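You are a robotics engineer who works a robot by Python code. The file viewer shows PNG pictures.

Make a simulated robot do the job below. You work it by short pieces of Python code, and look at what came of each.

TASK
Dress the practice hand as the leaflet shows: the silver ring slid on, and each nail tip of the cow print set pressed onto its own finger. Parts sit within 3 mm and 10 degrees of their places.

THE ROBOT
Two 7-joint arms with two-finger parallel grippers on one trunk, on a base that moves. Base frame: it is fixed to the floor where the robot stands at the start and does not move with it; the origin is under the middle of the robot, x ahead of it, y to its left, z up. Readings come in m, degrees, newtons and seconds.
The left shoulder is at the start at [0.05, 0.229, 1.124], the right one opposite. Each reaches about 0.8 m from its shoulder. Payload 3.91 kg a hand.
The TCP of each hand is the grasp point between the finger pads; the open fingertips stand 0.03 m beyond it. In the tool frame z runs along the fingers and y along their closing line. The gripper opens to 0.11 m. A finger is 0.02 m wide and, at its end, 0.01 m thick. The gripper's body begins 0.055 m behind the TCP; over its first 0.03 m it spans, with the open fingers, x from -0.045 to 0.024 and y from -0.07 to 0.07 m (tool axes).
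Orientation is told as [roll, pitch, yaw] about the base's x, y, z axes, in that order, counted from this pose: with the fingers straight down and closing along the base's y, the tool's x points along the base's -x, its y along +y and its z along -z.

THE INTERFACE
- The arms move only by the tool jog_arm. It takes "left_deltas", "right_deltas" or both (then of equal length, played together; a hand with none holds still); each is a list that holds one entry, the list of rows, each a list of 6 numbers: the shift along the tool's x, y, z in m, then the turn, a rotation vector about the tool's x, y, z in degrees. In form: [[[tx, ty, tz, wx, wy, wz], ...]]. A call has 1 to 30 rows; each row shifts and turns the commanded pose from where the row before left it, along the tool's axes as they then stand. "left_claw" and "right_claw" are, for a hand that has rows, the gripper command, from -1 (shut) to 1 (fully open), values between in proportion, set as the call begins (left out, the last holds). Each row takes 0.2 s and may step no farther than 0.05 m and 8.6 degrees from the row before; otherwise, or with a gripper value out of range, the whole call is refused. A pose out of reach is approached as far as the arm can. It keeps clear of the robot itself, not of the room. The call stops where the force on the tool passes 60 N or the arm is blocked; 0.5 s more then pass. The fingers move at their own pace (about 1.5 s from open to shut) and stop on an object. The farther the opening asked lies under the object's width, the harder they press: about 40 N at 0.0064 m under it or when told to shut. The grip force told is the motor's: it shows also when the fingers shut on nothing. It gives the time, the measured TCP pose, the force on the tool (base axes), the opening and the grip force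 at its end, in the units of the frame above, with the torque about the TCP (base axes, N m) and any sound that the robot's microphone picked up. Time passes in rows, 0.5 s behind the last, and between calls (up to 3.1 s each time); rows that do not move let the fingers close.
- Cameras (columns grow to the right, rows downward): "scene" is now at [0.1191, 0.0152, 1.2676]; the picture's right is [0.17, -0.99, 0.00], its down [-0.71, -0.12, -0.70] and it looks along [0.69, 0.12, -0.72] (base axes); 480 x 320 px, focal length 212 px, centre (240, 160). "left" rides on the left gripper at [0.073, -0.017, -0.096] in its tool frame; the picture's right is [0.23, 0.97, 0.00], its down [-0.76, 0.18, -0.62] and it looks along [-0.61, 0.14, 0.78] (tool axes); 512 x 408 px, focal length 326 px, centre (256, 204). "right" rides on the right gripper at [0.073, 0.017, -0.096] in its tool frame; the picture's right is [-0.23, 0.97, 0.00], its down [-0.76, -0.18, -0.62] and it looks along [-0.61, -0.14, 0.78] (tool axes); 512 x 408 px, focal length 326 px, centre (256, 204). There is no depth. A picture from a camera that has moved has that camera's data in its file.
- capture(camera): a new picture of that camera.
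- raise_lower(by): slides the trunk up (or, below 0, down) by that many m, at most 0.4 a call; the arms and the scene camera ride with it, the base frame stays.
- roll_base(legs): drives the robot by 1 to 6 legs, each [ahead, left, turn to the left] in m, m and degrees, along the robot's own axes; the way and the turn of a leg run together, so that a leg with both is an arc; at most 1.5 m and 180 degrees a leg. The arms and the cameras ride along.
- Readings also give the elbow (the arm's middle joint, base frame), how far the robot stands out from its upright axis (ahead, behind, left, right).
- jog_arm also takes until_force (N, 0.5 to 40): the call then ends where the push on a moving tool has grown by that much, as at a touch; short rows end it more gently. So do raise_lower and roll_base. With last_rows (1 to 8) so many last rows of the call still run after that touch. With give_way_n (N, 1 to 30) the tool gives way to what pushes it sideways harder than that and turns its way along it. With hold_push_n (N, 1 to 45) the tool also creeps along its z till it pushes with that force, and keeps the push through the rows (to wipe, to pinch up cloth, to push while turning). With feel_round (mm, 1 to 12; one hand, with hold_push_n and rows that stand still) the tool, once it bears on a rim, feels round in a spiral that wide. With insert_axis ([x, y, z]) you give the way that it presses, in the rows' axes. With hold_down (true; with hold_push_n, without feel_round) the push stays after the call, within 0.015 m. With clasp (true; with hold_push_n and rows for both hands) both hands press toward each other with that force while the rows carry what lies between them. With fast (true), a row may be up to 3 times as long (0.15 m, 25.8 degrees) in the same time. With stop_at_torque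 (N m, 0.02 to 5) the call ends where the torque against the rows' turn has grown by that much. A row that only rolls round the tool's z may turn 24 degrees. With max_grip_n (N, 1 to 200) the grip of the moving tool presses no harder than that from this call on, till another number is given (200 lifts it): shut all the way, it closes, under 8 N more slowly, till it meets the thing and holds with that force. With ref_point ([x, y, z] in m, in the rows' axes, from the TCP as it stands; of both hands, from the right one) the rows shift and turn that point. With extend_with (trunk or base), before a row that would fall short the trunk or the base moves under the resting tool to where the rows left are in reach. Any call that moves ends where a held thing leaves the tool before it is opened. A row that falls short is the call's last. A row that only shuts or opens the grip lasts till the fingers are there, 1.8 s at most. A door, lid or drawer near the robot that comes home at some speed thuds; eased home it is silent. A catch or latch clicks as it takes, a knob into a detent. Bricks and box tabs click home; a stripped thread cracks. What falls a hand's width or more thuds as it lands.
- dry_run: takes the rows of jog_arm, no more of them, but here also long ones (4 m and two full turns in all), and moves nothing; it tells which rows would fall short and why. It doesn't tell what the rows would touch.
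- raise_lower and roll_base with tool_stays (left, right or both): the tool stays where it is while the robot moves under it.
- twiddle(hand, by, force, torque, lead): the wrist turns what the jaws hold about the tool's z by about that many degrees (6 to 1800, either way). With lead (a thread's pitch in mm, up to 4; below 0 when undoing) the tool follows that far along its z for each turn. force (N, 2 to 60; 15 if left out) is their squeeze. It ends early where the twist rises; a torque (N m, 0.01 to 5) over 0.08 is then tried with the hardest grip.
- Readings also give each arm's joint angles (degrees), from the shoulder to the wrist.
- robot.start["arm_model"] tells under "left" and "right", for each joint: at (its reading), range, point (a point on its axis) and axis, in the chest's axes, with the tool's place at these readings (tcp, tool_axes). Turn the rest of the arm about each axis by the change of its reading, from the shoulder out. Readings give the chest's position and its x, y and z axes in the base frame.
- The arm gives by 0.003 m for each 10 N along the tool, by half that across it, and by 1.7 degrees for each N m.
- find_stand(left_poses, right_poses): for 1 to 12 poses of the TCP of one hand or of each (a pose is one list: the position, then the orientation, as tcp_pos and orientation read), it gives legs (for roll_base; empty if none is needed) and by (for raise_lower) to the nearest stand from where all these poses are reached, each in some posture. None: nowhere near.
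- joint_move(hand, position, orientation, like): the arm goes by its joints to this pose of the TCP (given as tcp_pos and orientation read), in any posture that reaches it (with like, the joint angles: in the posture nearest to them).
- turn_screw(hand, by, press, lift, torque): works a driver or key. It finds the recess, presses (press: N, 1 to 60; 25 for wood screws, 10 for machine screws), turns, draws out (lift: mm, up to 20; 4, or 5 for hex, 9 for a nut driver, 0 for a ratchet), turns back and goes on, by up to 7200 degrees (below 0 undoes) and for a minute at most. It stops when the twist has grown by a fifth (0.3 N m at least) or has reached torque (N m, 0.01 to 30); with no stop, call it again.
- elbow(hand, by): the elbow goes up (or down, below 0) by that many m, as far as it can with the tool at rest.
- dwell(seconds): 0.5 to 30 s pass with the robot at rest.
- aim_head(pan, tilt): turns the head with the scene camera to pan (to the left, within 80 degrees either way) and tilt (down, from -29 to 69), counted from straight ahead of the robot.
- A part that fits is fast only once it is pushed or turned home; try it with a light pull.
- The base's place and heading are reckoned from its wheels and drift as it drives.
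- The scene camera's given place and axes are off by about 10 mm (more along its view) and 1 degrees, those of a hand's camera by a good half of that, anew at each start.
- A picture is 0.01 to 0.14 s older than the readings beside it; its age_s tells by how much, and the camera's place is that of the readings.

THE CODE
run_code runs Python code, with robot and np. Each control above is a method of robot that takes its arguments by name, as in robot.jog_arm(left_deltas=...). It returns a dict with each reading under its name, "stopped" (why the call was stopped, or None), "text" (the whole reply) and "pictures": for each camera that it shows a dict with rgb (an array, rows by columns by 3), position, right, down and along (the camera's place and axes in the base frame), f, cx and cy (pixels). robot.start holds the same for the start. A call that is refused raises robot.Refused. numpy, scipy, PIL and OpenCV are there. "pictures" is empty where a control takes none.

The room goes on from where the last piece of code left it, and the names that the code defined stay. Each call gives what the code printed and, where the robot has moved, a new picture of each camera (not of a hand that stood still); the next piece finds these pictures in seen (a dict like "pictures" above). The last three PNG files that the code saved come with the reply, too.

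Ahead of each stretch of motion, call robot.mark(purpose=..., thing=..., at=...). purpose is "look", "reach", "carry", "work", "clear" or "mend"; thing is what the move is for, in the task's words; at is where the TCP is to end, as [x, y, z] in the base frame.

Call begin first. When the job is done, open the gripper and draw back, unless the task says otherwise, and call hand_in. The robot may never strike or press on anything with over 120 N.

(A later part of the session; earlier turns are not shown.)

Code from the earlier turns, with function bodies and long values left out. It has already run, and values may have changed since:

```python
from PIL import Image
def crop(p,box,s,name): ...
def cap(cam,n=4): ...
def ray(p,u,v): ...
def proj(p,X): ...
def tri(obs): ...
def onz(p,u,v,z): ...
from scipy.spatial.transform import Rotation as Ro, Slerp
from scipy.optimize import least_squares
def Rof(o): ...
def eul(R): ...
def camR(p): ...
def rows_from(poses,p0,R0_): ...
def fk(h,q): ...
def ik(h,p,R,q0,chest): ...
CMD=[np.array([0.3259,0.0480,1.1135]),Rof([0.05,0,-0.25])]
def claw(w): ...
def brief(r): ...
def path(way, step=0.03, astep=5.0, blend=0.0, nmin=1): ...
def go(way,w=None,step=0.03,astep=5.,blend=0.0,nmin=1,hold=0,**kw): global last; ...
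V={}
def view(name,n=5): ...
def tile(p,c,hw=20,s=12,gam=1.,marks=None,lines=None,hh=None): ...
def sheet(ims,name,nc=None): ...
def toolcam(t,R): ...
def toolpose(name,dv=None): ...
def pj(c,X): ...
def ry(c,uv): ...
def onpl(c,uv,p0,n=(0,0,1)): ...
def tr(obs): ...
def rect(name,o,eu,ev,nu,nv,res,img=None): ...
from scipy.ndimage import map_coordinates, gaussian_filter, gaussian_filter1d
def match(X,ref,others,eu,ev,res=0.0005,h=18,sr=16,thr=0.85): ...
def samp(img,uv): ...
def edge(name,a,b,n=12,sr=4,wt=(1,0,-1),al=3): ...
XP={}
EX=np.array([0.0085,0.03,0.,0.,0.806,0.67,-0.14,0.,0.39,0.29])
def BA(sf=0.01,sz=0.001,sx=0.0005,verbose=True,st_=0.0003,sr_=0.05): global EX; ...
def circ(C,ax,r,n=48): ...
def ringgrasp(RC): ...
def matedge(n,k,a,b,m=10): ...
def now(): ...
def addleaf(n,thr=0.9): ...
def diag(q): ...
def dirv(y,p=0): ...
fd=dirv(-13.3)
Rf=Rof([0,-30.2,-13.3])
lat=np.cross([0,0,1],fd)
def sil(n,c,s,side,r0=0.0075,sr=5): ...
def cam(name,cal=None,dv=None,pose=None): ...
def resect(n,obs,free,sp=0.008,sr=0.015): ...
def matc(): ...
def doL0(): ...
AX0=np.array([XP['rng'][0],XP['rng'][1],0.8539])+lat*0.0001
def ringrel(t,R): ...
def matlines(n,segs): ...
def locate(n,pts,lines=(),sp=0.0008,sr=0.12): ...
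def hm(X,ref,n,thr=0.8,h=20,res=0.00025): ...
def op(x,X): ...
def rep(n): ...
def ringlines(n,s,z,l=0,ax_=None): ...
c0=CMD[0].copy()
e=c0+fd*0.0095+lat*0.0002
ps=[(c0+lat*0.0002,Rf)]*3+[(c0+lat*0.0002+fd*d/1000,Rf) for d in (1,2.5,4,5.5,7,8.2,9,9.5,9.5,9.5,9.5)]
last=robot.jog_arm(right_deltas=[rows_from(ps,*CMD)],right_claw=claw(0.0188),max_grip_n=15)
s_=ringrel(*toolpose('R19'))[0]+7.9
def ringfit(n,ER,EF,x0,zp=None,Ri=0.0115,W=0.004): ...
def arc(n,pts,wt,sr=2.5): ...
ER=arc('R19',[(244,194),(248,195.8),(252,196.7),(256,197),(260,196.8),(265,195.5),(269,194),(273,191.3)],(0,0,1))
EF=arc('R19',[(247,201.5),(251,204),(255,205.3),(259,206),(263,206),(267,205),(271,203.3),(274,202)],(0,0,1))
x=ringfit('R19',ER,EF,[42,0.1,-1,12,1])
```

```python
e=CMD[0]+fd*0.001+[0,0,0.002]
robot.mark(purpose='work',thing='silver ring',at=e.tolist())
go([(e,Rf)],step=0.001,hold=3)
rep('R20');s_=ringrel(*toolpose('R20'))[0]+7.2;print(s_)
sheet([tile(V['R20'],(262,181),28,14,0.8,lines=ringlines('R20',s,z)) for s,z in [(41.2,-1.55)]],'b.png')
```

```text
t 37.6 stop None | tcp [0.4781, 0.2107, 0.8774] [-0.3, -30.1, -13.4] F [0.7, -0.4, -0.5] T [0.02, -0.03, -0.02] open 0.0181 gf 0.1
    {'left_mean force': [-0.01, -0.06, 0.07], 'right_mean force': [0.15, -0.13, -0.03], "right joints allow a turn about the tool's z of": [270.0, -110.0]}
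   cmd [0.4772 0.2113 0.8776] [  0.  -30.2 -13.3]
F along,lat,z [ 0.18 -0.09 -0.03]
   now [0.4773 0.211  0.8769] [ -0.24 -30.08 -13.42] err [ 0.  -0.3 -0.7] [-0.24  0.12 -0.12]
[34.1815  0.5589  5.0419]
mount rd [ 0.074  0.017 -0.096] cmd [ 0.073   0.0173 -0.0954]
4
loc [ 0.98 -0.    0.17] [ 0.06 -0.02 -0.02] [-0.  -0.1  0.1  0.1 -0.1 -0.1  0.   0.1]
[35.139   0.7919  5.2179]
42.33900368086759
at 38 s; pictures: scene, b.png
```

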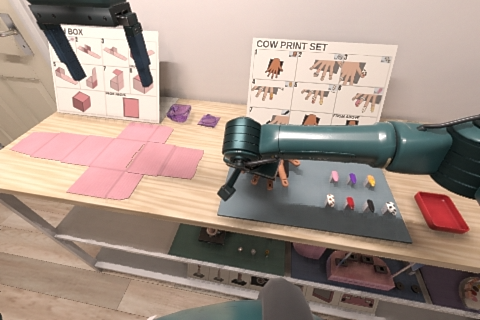

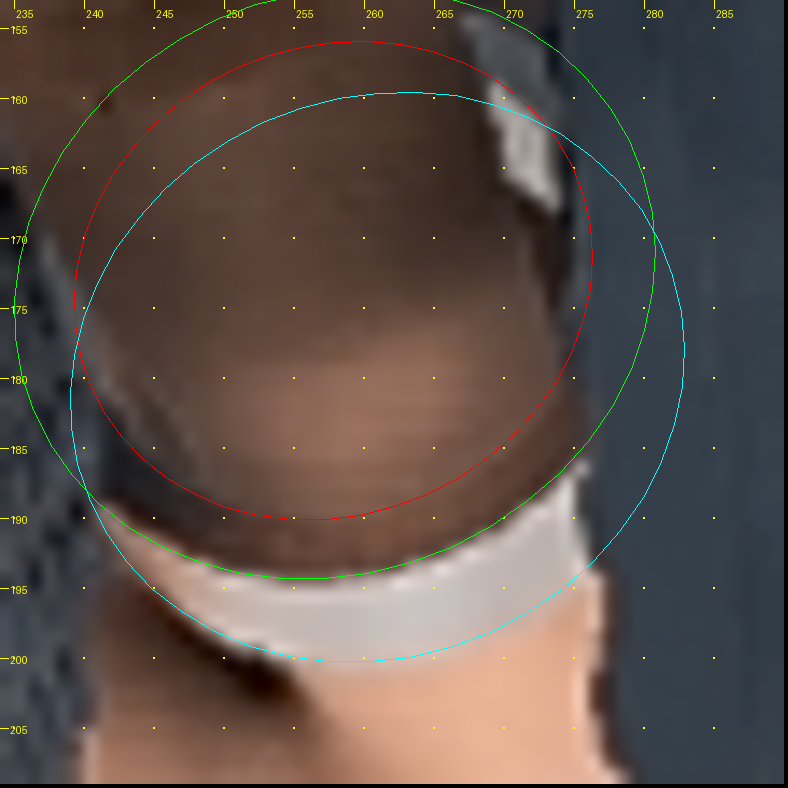

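```python
NP={'cowB':tr(dict(R0=(300,139),R1=(166.7,166.3)))[0],'black':tr(dict(R0=(334.7,131),R1=(197.7,159.3)))[0],'cowBr':tr(dict(R0=(409.5,114),R1=(263,145)))[0],'yel':tr(dict(R0=(324.7,185),R1=(202.5,207.5)))[0],'pink':tr(dict(L0=(15,77),R1=(260.7,195.5),R2=(247.7,44)))[0]}
print(NP)
sheet([tile(V[n],pj(cam(n),NP[k]+[0,0,-.006]),36,8,hh=30) for n,k in [('R7','cowBr'),('R8','cowBr'),('R7','pink'),('R9','pink'),('R10','pink'),('R20','pink')]],'a.png',3)
sheet([Image.fromarray(rect(n,[0.56,0.05,0.835],[0,-1,0],[-1,0,0],900,700,0.0002)[0]) for n in ['R0','R1','R2','R3']],'b.png',2)
```

```text
{'cowB': array([ 0.4486, -0.1061,  0.8384]), 'black': array([ 0.4485, -0.0617,  0.837 ]), 'cowBr': array([0.4466, 0.0287, 0.8385]), 'yel': array([ 0.5289, -0.0828,  0.8378]), 'pink': array([0.5269, 0.0074, 0.8375])}
at 38 s; pictures: a.png, b.png
```

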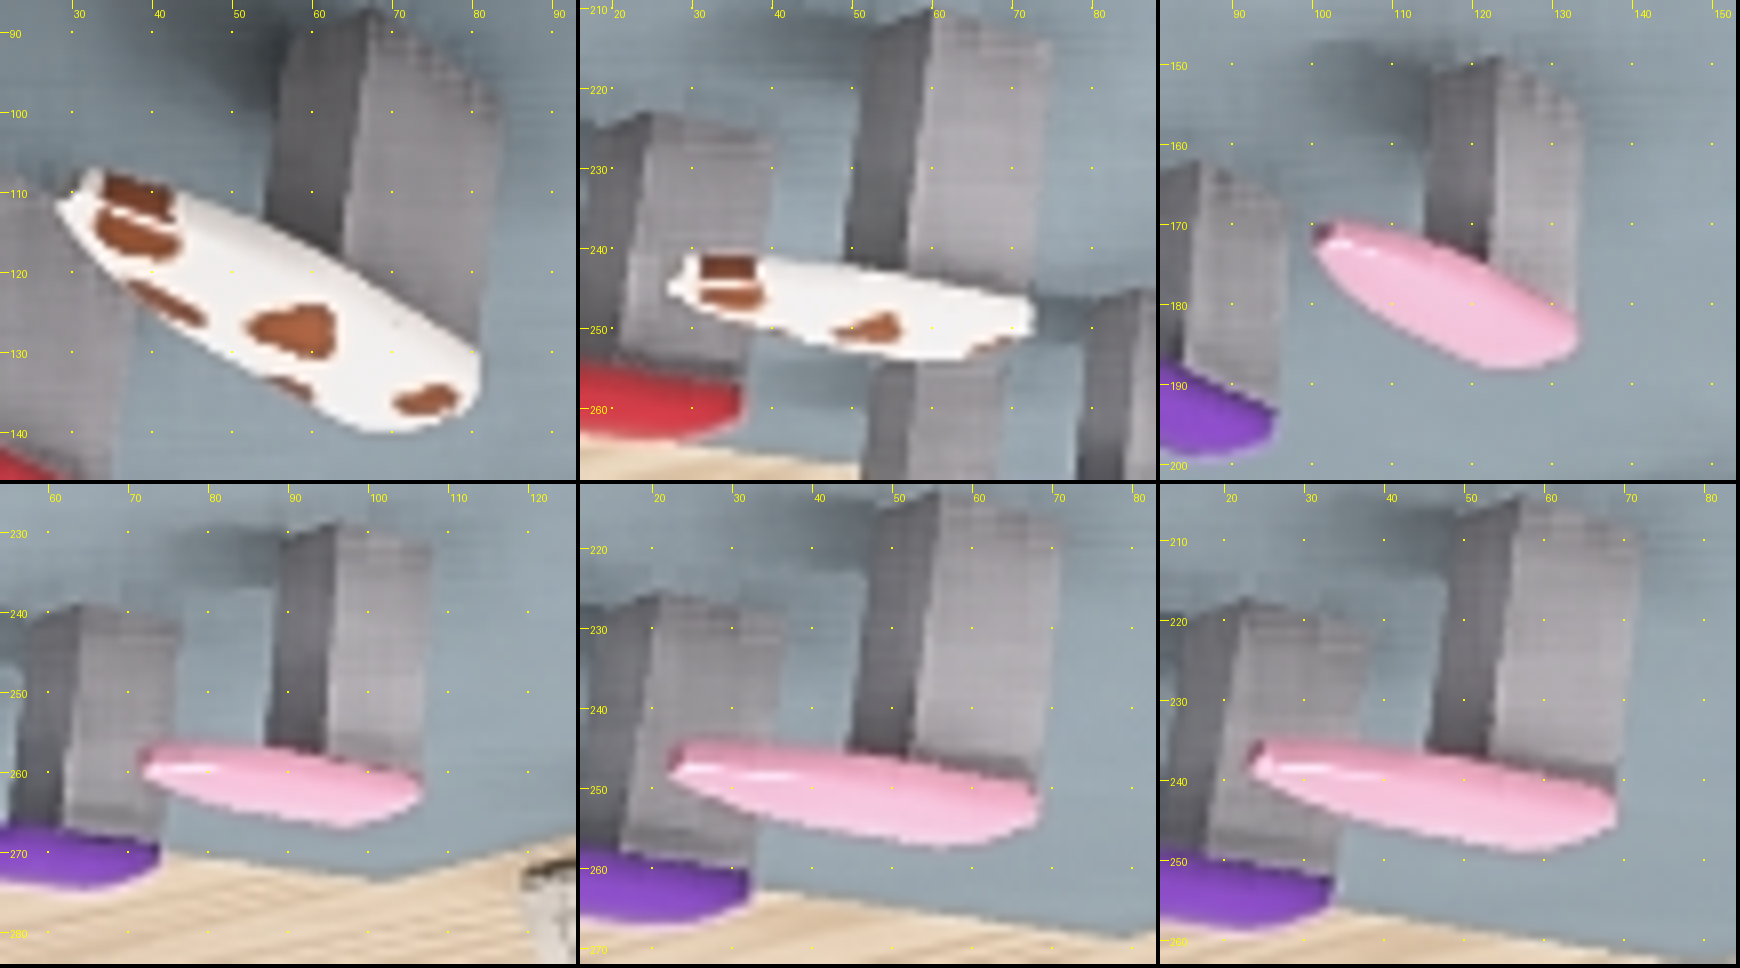

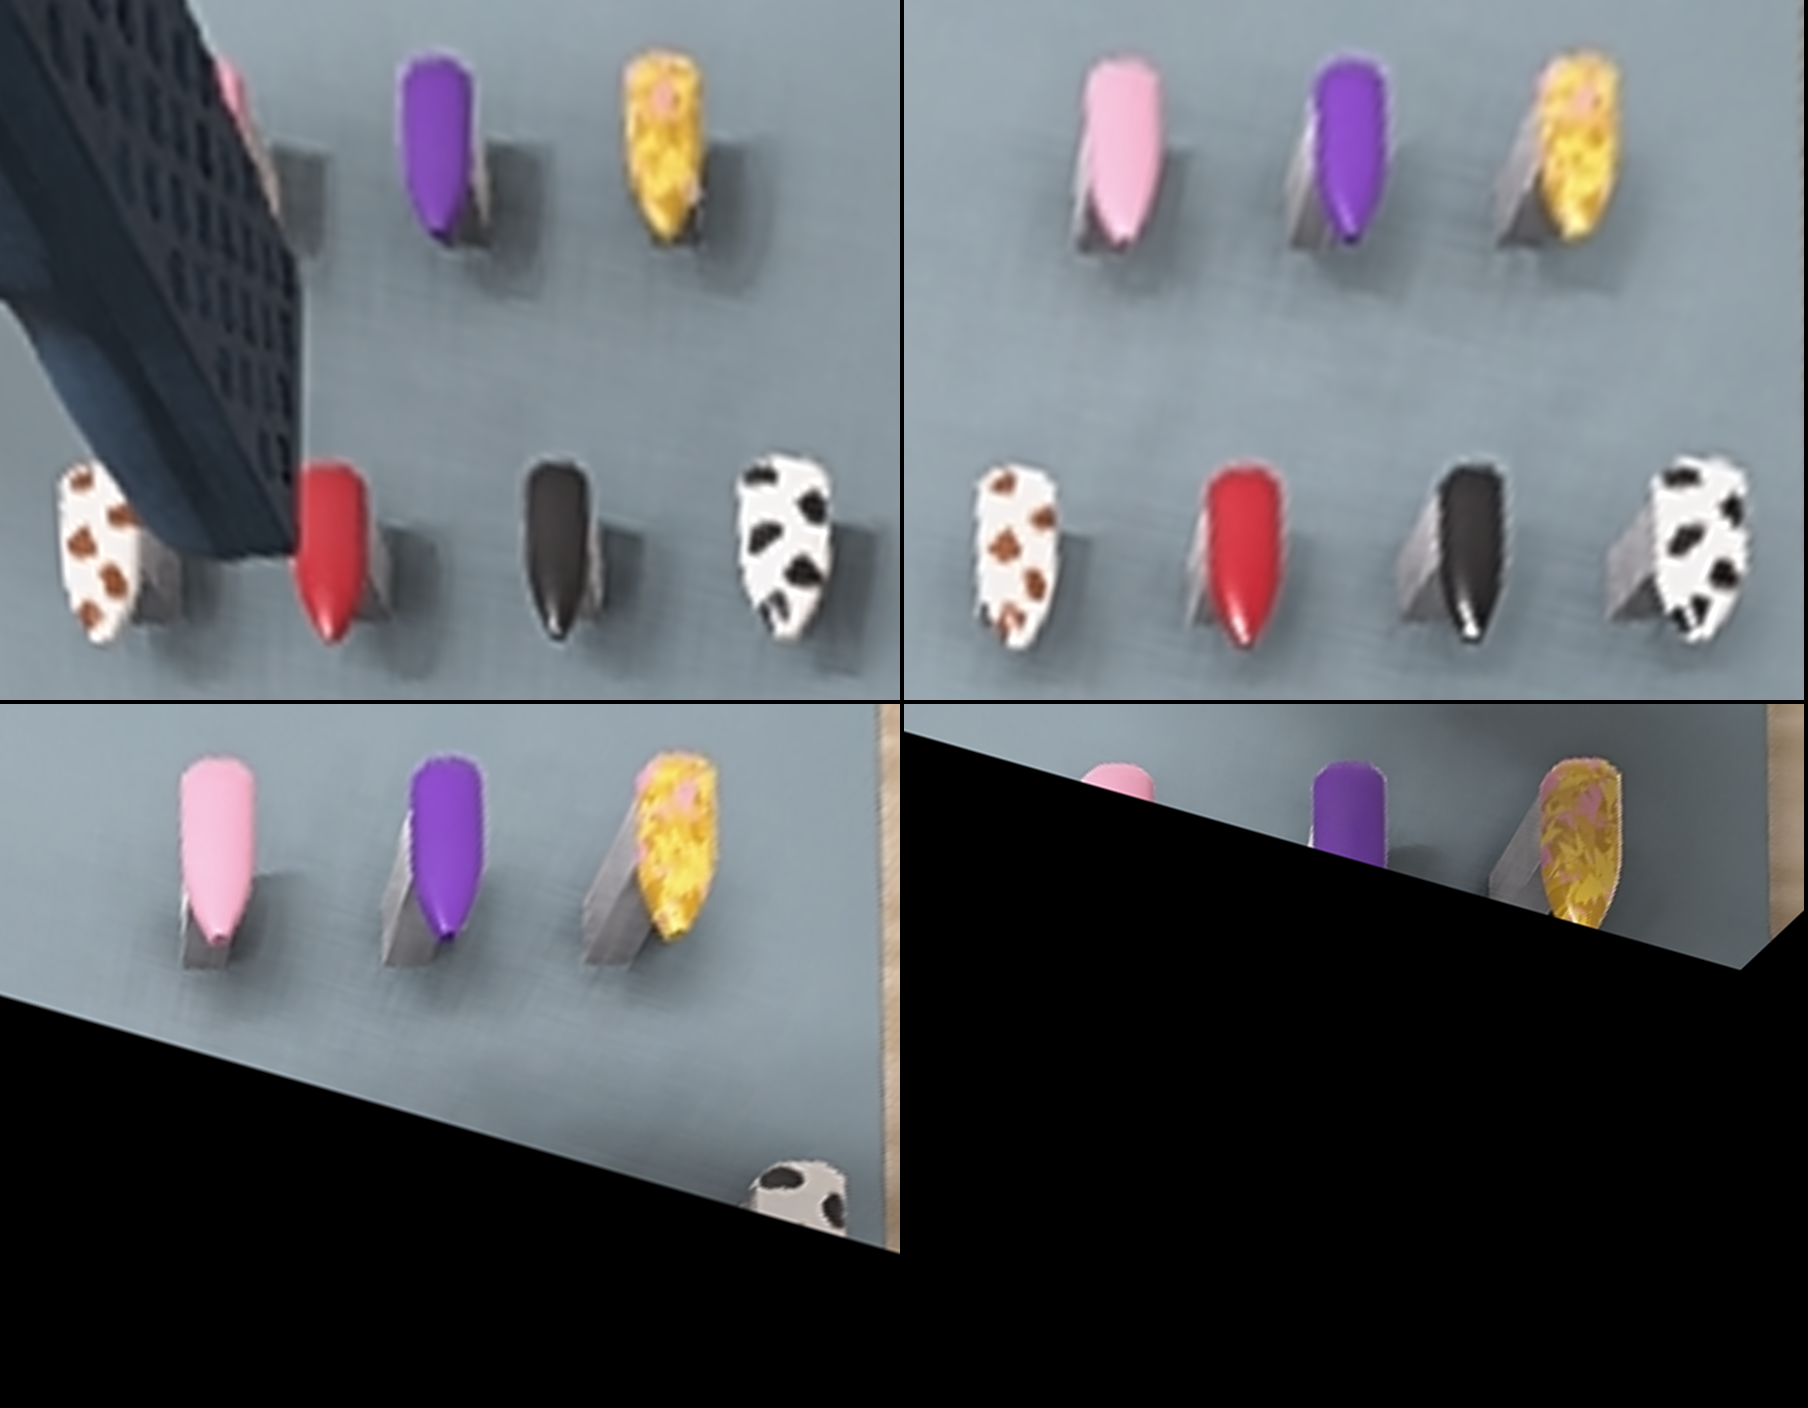

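```python
Y0=np.degrees(EX[7]);ex_=dirv(Y0);ey_=np.cross([0,0,1],ex_);ZM=EX[4]
def standfit(obs,x0,size=None):
    # obs: (view,sx,sy,a,b) upright edges
    E=[(n,sx,sy,edge(n,a,b,3,2.5,wt=wt,al=2)) for n,sx,sy,a,b,wt in obs]
    def f(x):
        r=[];hs=x[2:] if size is None else size
        for n,sx,sy,e in E:
            c=cam(n);P=np.r_[x[:2],ZM]+sx*hs[0]*ex_+sy*hs[1]*ey_;nn=np.cross(P-c['o'],[0,0,1]);nn/=np.linalg.norm(nn);r.append(ry(c,e)@nn*326)
        return np.concatenate(r)
    s=least_squares(f,np.r_[x0,.0065,.0045] if size is None else x0,x_scale=1e-3,loss='soft_l1');print(s.x,s.fun.round(1));return s.x
H=(1,0,-1);B_=(1,1,1)
sp=standfit([('R7',-1,-1,(114.8,155),(114,168),H),('R7',-1,1,(123.3,153),(122.3,172),B_),('R7',1,1,(133.7,160),(133,177),H),
('R10',-1,-1,(47,221),(45,240),H),('R10',-1,1,(55.5,219),(53,242),B_),('R10',1,1,(71,222),(68,244),H),
('R9',-1,-1,(88.3,235),(87,252),H),('R9',-1,1,(96,233),(95,253),B_),('R9',1,1,(107.5,236),(106.5,254),H)],[0.537,0.0074])
for n,uv in [('R7',(123.6,149)),('R10',(56.3,214.3)),('R9',(96.2,228.8)),('R7',(67.3,86)),('R8',(60,210.3))]: print(onpl(cam(n),uv,ZM))
sheet([tile(V[n],c,30,10,hh=30) for n,c in [('R2',(247,40)),('R2',(197,53)),('R2',(147,66)),('R3',(110,30)),('R7',(43,192)),('R8',(52,270))]],'a.png',3)
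```

```text
[0.5356 0.0067 0.007  0.005 ] [ 0.   0.2 -0.  -0.  -0.1  0.  -0.2 -0.1 -0.1  0.1 -0.  -0.2 -0.2  0.1 -0.1  0.1 -0.   0.  -0.1 -0.  -0.   0.2  0.1 -0.   0.1  0.1  0.1]
[0.5298 0.0106 0.8067]
[0.5312 0.008  0.8067]
[0.5296 0.0098 0.8067]
[0.4482 0.0324 0.8067]
[0.4501 0.029  0.8067]
at 38 s; pictures: a.png
```

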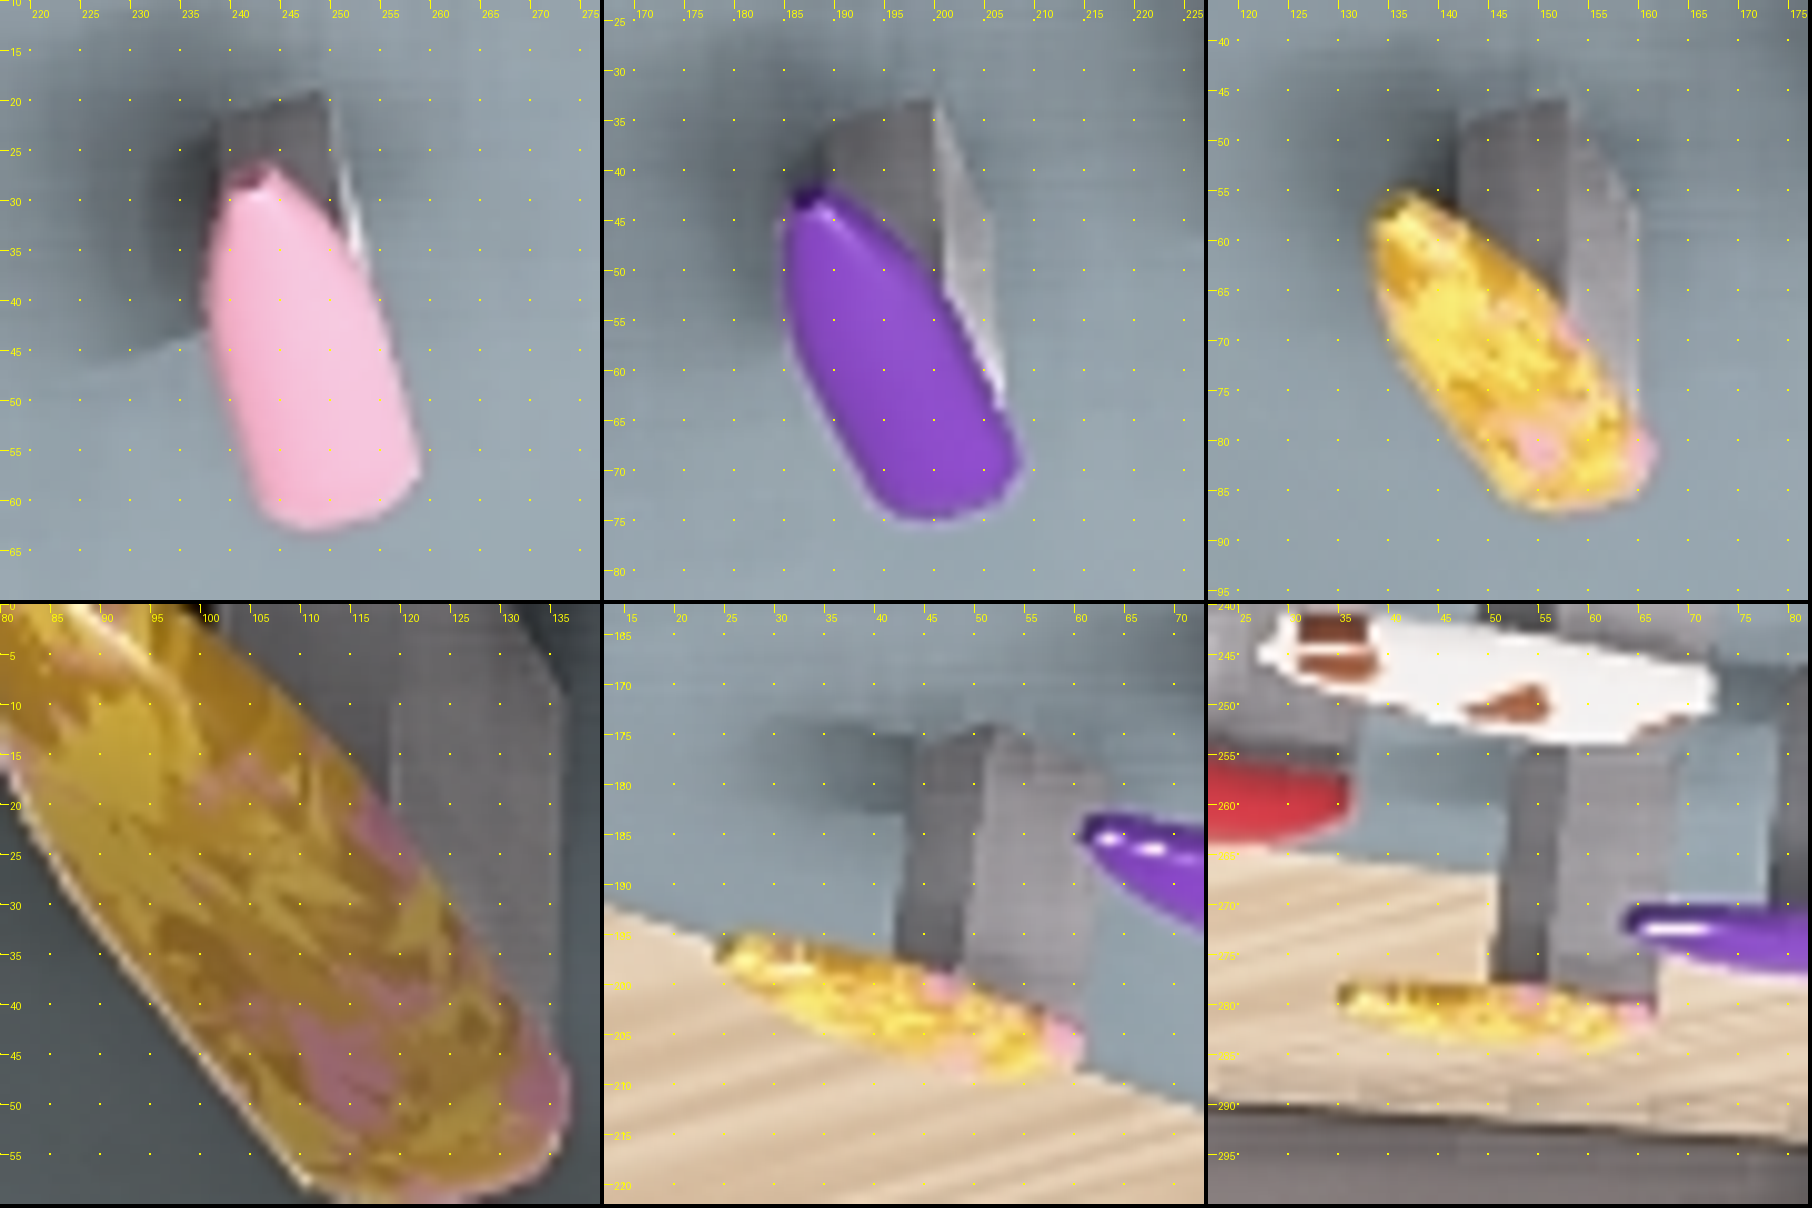

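```python
from scipy.spatial import ConvexHull
SH=np.array([8.,28.,8.,2.,0.2,2.5,2.5,1.5])  # rear, tip, taper start, power, tip share, rim, dome, rear corner
def nailpts(W,sh=None):
    a,L,b,pw,tp,h0,h1,rc=SH if sh is None else sh
    u=np.linspace(0,1,12);xs=np.r_[a,a-0.3*rc,a-rc,-b-(L-b)*u];ws=np.r_[1-rc/W*2*0.6,1-rc/W*2*0.2,1,1-(1-tp)*u**pw]
    th=np.linspace(0,np.pi,13);P=[]
    for x,w in zip(xs,ws):
        P+=[[x,w*W/2,0],[x,-w*W/2,0]]+[[x,w*W/2*np.cos(t),h0+h1*(w if x<0 else 1)*np.sin(t)] for t in th]
    return np.array(P)/1000
def hull(c,P):
    q=pj(c,P);return q[ConvexHull(q).vertices]
def place(P,o,yaw,pitch=0,roll=0): return P@Ro.from_euler('xyz',[roll,pitch,yaw],degrees=True).as_matrix().T+o
def hdist(q,E):
    h=ConvexHull(q).equations;return (E@h[:,:2].T+h[:,2]).max(1)
def outline(n,P,wt,sr=3,sp=3.,c=None,ming=0,mask=None):
    c=c or cam(n);q=hull(c,P);q=np.r_[q,q[:1]];s=np.r_[0,np.cumsum(np.linalg.norm(np.diff(q,axis=0),axis=1))];out=[];ss=np.arange(-sr,sr+.01,.1)
    at=lambda t:np.array([np.interp(t%s[-1],s,q[:,k]) for k in (0,1)]);img=V[n]['rgb']
    for t in np.arange(0,s[-1],sp):
        p=at(t);T=at(t+1)-at(t-1);T/=np.linalg.norm(T);N=np.array([T[1],-T[0]])
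        if not(3<p[0]<509 and 3<p[1]<290) or (mask is not None and not mask(p)): continue
        pr=samp(img,p+ss[:,None,None]*N+np.array([-1,-.5,0,.5,1])[None,:,None]*T).mean(1)
        g=-gaussian_filter1d(pr@np.array(wt,float),7,order=1) if wt is not None else np.linalg.norm(gaussian_filter1d(pr,7,order=1,axis=0),axis=1)
        i=g.argmax()
        if 2<i<len(ss)-3 and g[i]*10>ming: out.append(p+ss[i]*N)
    return np.array(out).reshape(-1,2)
def cl(q): return np.r_[q,q[:1]]
x=np.r_[6.7,833.,14.5,SH];vs=['R1','R2','R7','R8','R9','R10','L0']
for it in range(3):
    P=place(nailpts(x[2],x[3:]),[0.5356,x[0]/1000,x[1]/1000],Y0);E={n:outline(n,P,(1,0,0),ming=8) for n in vs}
    def f(x):
        P=place(nailpts(x[2],x[3:]),[0.5356,x[0]/1000,x[1]/1000],Y0)
        return np.concatenate([hdist(pj(cam(n),P),E[n])/0.3 for n in vs]+[(x[3:]-SH)/np.array([3,3,3,1,.2,2,2,1])])
    s=least_squares(f,x,loss='soft_l1');x=s.x;print(x.round(2),np.sqrt((s.fun**2).mean())*.3)
SH=x[3:].copy();P=place(nailpts(x[2]),[0.5356,x[0]/1000,x[1]/1000],Y0)
sheet([tile(V[n],pj(cam(n),P.mean(0)),28,8,hh=24,lines=[cl(hull(cam(n),P))]) for n in vs],'a.png',4)
```

```text
code45:6: RuntimeWarning: divide by zero encountered in power
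  u=np.linspace(0,1,12);xs=np.r_[a,a-0.3*rc,a-rc,-b-(L-b)*u];ws=np.r_[1-rc/W*2*0.6,1-rc/W*2*0.2,1,1-(1-tp)*u**pw]
code45:9: RuntimeWarning: invalid value encountered in scalar multiply
  P+=[[x,w*W/2,0],[x,-w*W/2,0]]+[[x,w*W/2*np.cos(t),h0+h1*(w if x<0 else 1)*np.sin(t)] for t in th]
code45:13: RuntimeWarning: invalid value encountered in matmul
  def place(P,o,yaw,pitch=0,roll=0): return P@Ro.from_euler('xyz',[roll,pitch,yaw],degrees=True).as_matrix().T+o
Traceback (most recent call last):
  File "code45", line 34, in <module>
    s=least_squares(f,x,loss='soft_l1');x=s.x;print(x.round(2),np.sqrt((s.fun**2).mean())*.3)
  File "code45", line 33, in f
    return np.concatenate([hdist(pj(cam(n),P),E[n])/0.3 for n in vs]+[(x[3:]-SH)/np.array([3,3,3,1,.2,2,2,1])])
                           ~~~~~^^^^^^^^^^^^^^^^^^^
  File "code45", line 15, in hdist
    h=ConvexHull(q).equations;return (E@h[:,:2].T+h[:,2]).max(1)
      ~~~~~~~~~~^^^
ValueError: Points cannot contain NaN
at 38 s; pictures: none, as the robot has not moved
```

```python
x=np.r_[6.7,833.,14.5,SH];lo=np.r_[0,825,10,4,20,2,1,0.02,0.3,0.3,0.1];hi=np.r_[12,840,20,12,35,20,5,.6,6,6,4]
for it in range(3):
    P=place(nailpts(x[2],x[3:]),[0.5356,x[0]/1000,x[1]/1000],Y0);E={n:outline(n,P,(1,0,0),ming=8) for n in vs}
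    def f(x):
        P=place(nailpts(x[2],x[3:]),[0.5356,x[0]/1000,x[1]/1000],Y0)
        return np.concatenate([hdist(pj(cam(n),P),E[n])/0.3 for n in vs]+[(x[3:]-SH)/np.array([3,3,3,1,.2,2,2,1])])
    s=least_squares(f,x,loss='soft_l1',bounds=(lo,hi));x=s.x;print(x.round(2),np.sqrt((s.fun**2).mean())*.3)
SH=x[3:].copy();P=place(nailpts(x[2]),[0.5356,x[0]/1000,x[1]/1000],Y0)
sheet([tile(V[n],pj(cam(n),P.mean(0)),28,8,hh=24,lines=[cl(hull(cam(n),P))]) for n in vs],'a.png',4)
```

```text
[  6.92 835.75  13.58   8.    29.8   11.38   1.23   0.02   3.21   1.14   3.04] 0.5178685395839316
[  7.09 837.33  13.41   6.95  29.74  14.     1.     0.02   2.9    1.19   3.48] 0.45164733889197994
[  7.1  837.53  13.46   6.97  29.71  14.28   1.     0.02   2.64   1.26   3.83] 0.5144208762489132
at 38 s; pictures: a.png
```

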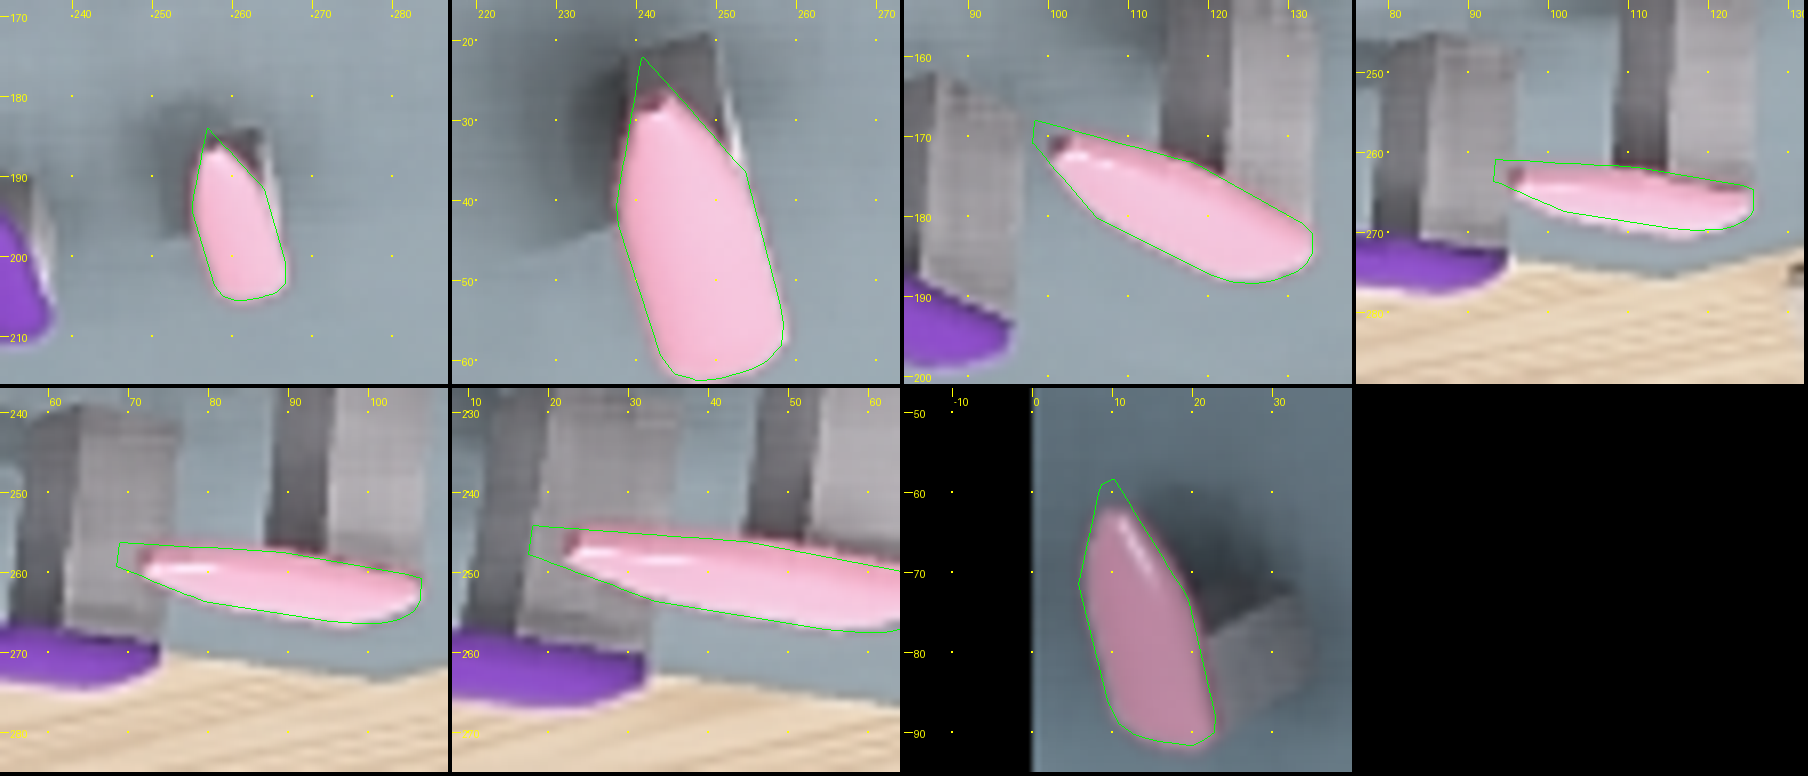

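```python
SH=np.array([7.5,26.,8.,2.,0.2,2.5,2.,1.5]);x=np.r_[6.9,837.,14.5,SH]
for it in range(3):
    P=place(nailpts(x[2],x[3:]),[0.5356,x[0]/1000,x[1]/1000],Y0);E={n:outline(n,P,(1,-0.8,0),ming=6) for n in vs}
    s=least_squares(f,x,loss='soft_l1',bounds=(lo,hi));x=s.x;print(x.round(2),np.sqrt((s.fun**2).mean())*.3)
SH=x[3:].copy();P=place(nailpts(x[2]),[0.5356,x[0]/1000,x[1]/1000],Y0)
sheet([tile(V[n],pj(cam(n),P.mean(0)),28,8,hh=24,lines=[cl(hull(cam(n),P))]) for n in vs],'a.png',4)
Rn=Rof([0,0,Y0])
test=[(CMD[0]+[0,0,0.05],Rf),(np.array([0.45,0.03,0.95]),Rn),(np.array([0.455,-0.106,0.866]),Rn),(np.array([0.455,-0.106,0.92]),Rn),(np.array([0.545,0.11,0.92]),Rof([0,0,48])),(np.array([0.545,0.11,0.885]),Rof([0,0,48]))]
print(robot.dry_run(right_deltas=[rows_from(test,*CMD)])['text'])
sheet([Image.fromarray(rect(n,XP['thumb']+[0.035,0.035,0],[0,-1,0],[-1,0,0],600,600,0.0001)[0]) for n in ['R0','R1','R2']],'b.png')
```

```text
[  7.01 837.18  13.86   6.71  25.32   9.63   1.9    0.24   2.73   1.77   2.96] 0.4019893142291778
[  7.04 837.16  13.85   6.9   25.42   9.03   2.11   0.18   2.96   1.37   3.98] 0.4124647044290416
[  7.06 837.24  13.86   6.94  25.19  10.08   1.85   0.25   2.86   1.37   3.89] 0.41374735535967483
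right hand would fall short: row 5, 6 (row 5: joint 7 at its end (1 is at the shoulder); short by 0.006 m and 1.0 degrees; another posture of the arm reaches the last pose; with extend_with the robot looks for a place from which the rows are in reach)
at 38 s; pictures: scene, a.png, b.png
```

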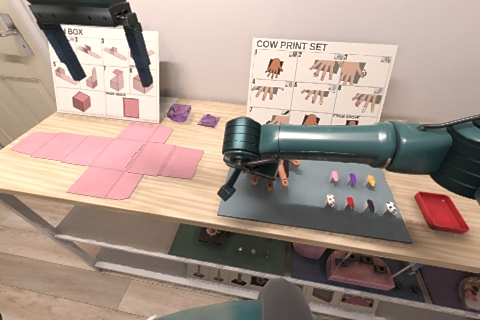

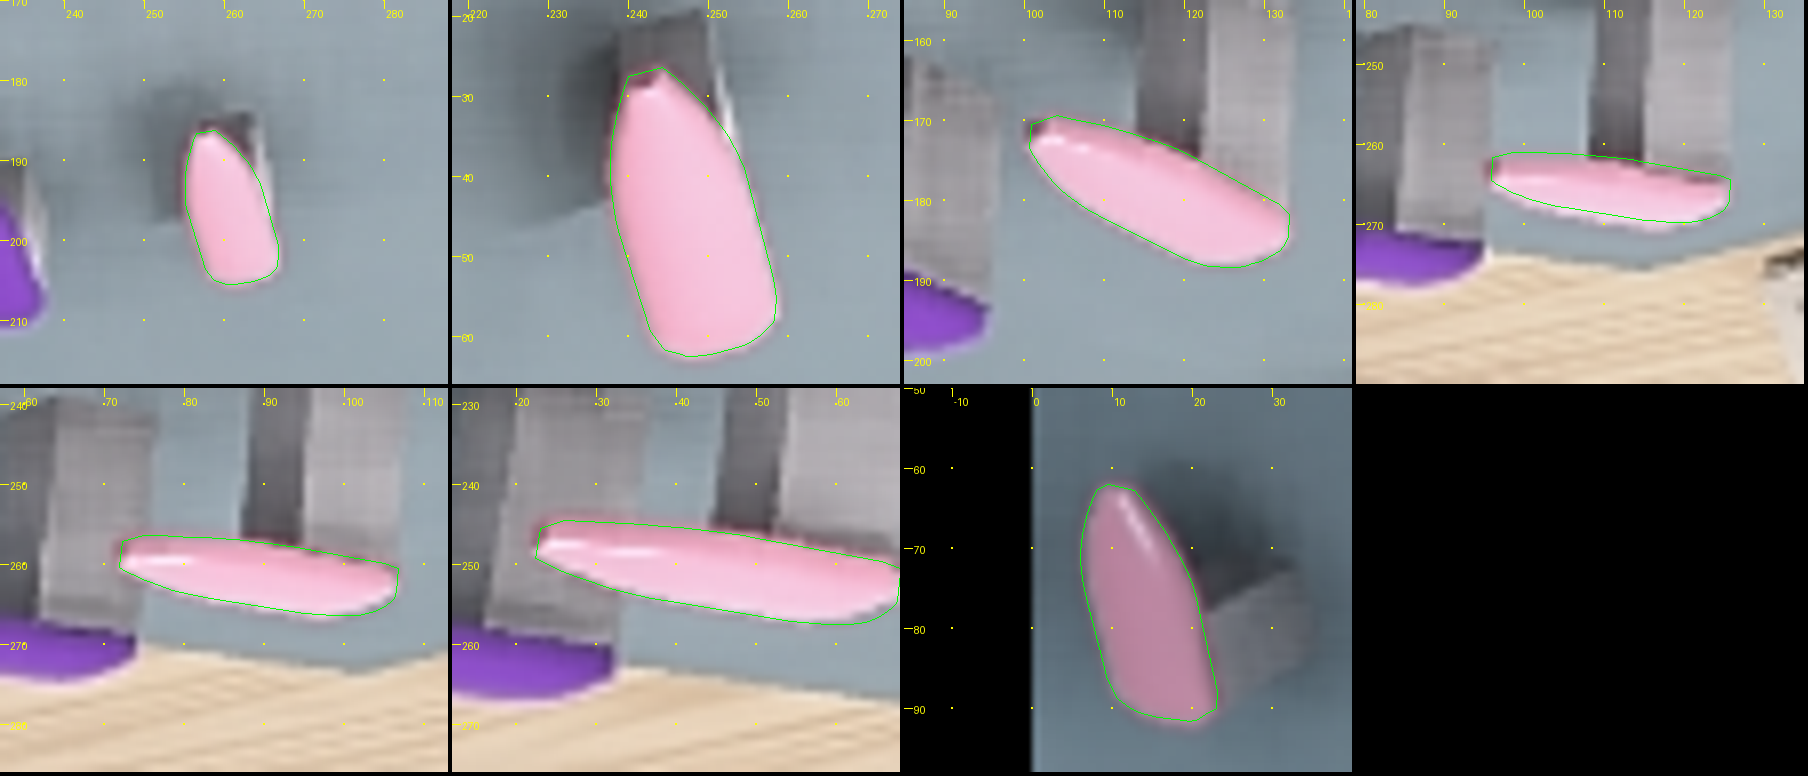

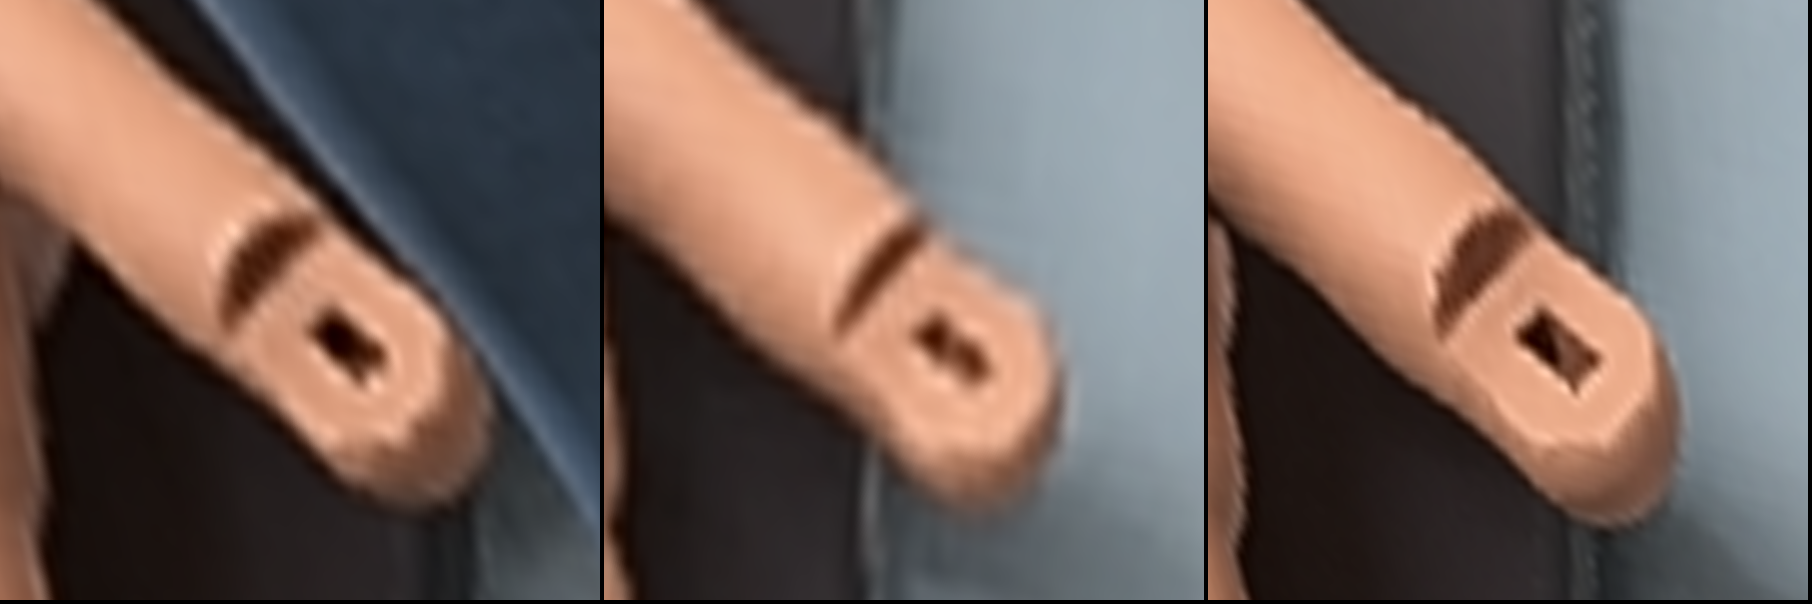

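```python
Q=onpl(cam('R2'),np.array([(373.2,48.2),(377.5,44.2),(384.2,47.9),(380.0,51.6)]),XP['thumb'][2]);d=(Q[2]+Q[3]-Q[0]-Q[1])/2;w=(Q[1]+Q[2]-Q[0]-Q[3])/2
print(np.linalg.norm(d),np.linalg.norm(w),np.degrees(np.arctan2(d[1],d[0])),np.degrees(np.arctan2(-w[0],w[1])))
T=[([0.455,-0.106,0.866],0),([0.545,0.11,0.886],51),([0.538,-0.083,0.866],0),([0.4925,0.244,0.886],-29.4)]
for dx,dy,th in [(0,0,0),(0.03,0,0),(0,-0.06,0),(0,-0.1,0),(0,0,10),(0,0,15),(0,-0.04,12),(0,-0.05,15)]:
    Rb=Ro.from_euler('z',th,degrees=True).as_matrix();b=np.array([dx,0.182+dy,0]);q=np.array(last['right_joint angles']);o=[]
    for p_,y in T:
        q,e1,e2=ik('right',Rb.T@(np.array(p_)-b),Rb.T@Rof([0,0,y]),q,np.array([0,0,1.124]));o.append((q[[1,3,6]].round(0).tolist(),round(float(e1),1)))
    print(dx,dy,th,o)
```

```text
0.008236381873788742 0.00419885770555072 47.8903996312599 46.35961540855319
0 0 0 [([58.0, 102.0, -135.0], 0.0), ([18.0, 74.0, -172.0], 4.8), ([43.0, 80.0, -143.0], 0.0), ([-1.0, 67.0, -83.0], 0.0)]
0.03 0 0 [([62.0, 109.0, -132.0], 0.0), ([20.0, 80.0, -171.0], 0.0), ([48.0, 89.0, -139.0], 0.0), ([1.0, 75.0, -77.0], 0.0)]
0 -0.06 0 [([50.0, 103.0, -126.0], 0.0), ([8.0, 65.0, -172.0], 3.2), ([36.0, 80.0, -136.0], 0.0), ([-13.0, 52.0, -86.0], 0.0)]
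0 -0.1 0 [([44.0, 103.0, -121.0], 0.0), ([1.0, 58.0, -172.0], 3.3), ([31.0, 79.0, -132.0], 0.0), ([-23.0, 37.0, -90.0], 0.6)]
0 0 10 [([75.0, 111.0, -133.0], 0.0), ([33.0, 84.0, -170.0], 0.0), ([60.0, 91.0, -139.0], 0.0), ([14.0, 80.0, -75.0], 0.0)]
0 0 15 [([83.0, 115.0, -133.0], 0.0), ([41.0, 90.0, -168.0], 0.0), ([69.0, 96.0, -138.0], 0.0), ([22.0, 86.0, -71.0], 0.0)]
0 -0.04 12 [([73.0, 114.0, -126.0], 0.0), ([30.0, 82.0, -167.0], 0.0), ([59.0, 94.0, -133.0], 0.0), ([10.0, 75.0, -74.0], 0.0)]
0 -0.05 15 [([76.0, 116.0, -124.0], 0.0), ([33.0, 85.0, -165.0], 0.0), ([63.0, 97.0, -131.0], 0.0), ([12.0, 77.0, -72.0], 0.0)]
at 38 s; pictures: none, as the robot has not moved
```

```python
c0=CMD[0].copy();e=np.array([0.462,0.135,0.955])
robot.mark(purpose='clear',thing='silver ring',at=e.tolist())
ps=[(c0-fd*0.0015+[0,0,0.0003],Rf),(c0-fd*0.005+[0,0,0.004],Rf),(c0-fd*0.009+[0,0,0.014],Rf),(c0-fd*0.012+[0,0,0.03],Rf)]
keep=list(CMD);CMD[0]=ps[-1][0]
ps+=path([(ps[-1][0]+[0,-0.012,0.03],Rof([0,-24,-11])),(e,Rof([0,-4,-2]))],step=0.025,astep=6,blend=1)
last=robot.jog_arm(right_deltas=[rows_from(ps,*keep)]);brief(last);CMD[0],CMD[1]=ps[-1]
now();p=view('R21')
Image.fromarray(p['rgb'][:300][::-1,::-1]).resize((1536,900),Image.LANCZOS).save('a.png')
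```

```text
t 40.2 stop None | tcp [0.4635, 0.1345, 0.9544] [0.2, -3.6, -2.1] F [-0.2, -0.4, 0.7] T [0.05, 0.01, 0.0] open 0.0181 gf 0.1
    {"right joints allow a turn about the tool's z of": [280.0, -60.0]}
   now [0.4629 0.1347 0.9553] [ 0.03 -3.66 -2.07] err [ 0.9 -0.3  0.3] [ 0.03  0.34 -0.07]
mount rd [ 0.0736  0.0174 -0.0969] cmd [ 0.0715  0.0168 -0.0967]
at 40 s; pictures: scene, right, a.png
```

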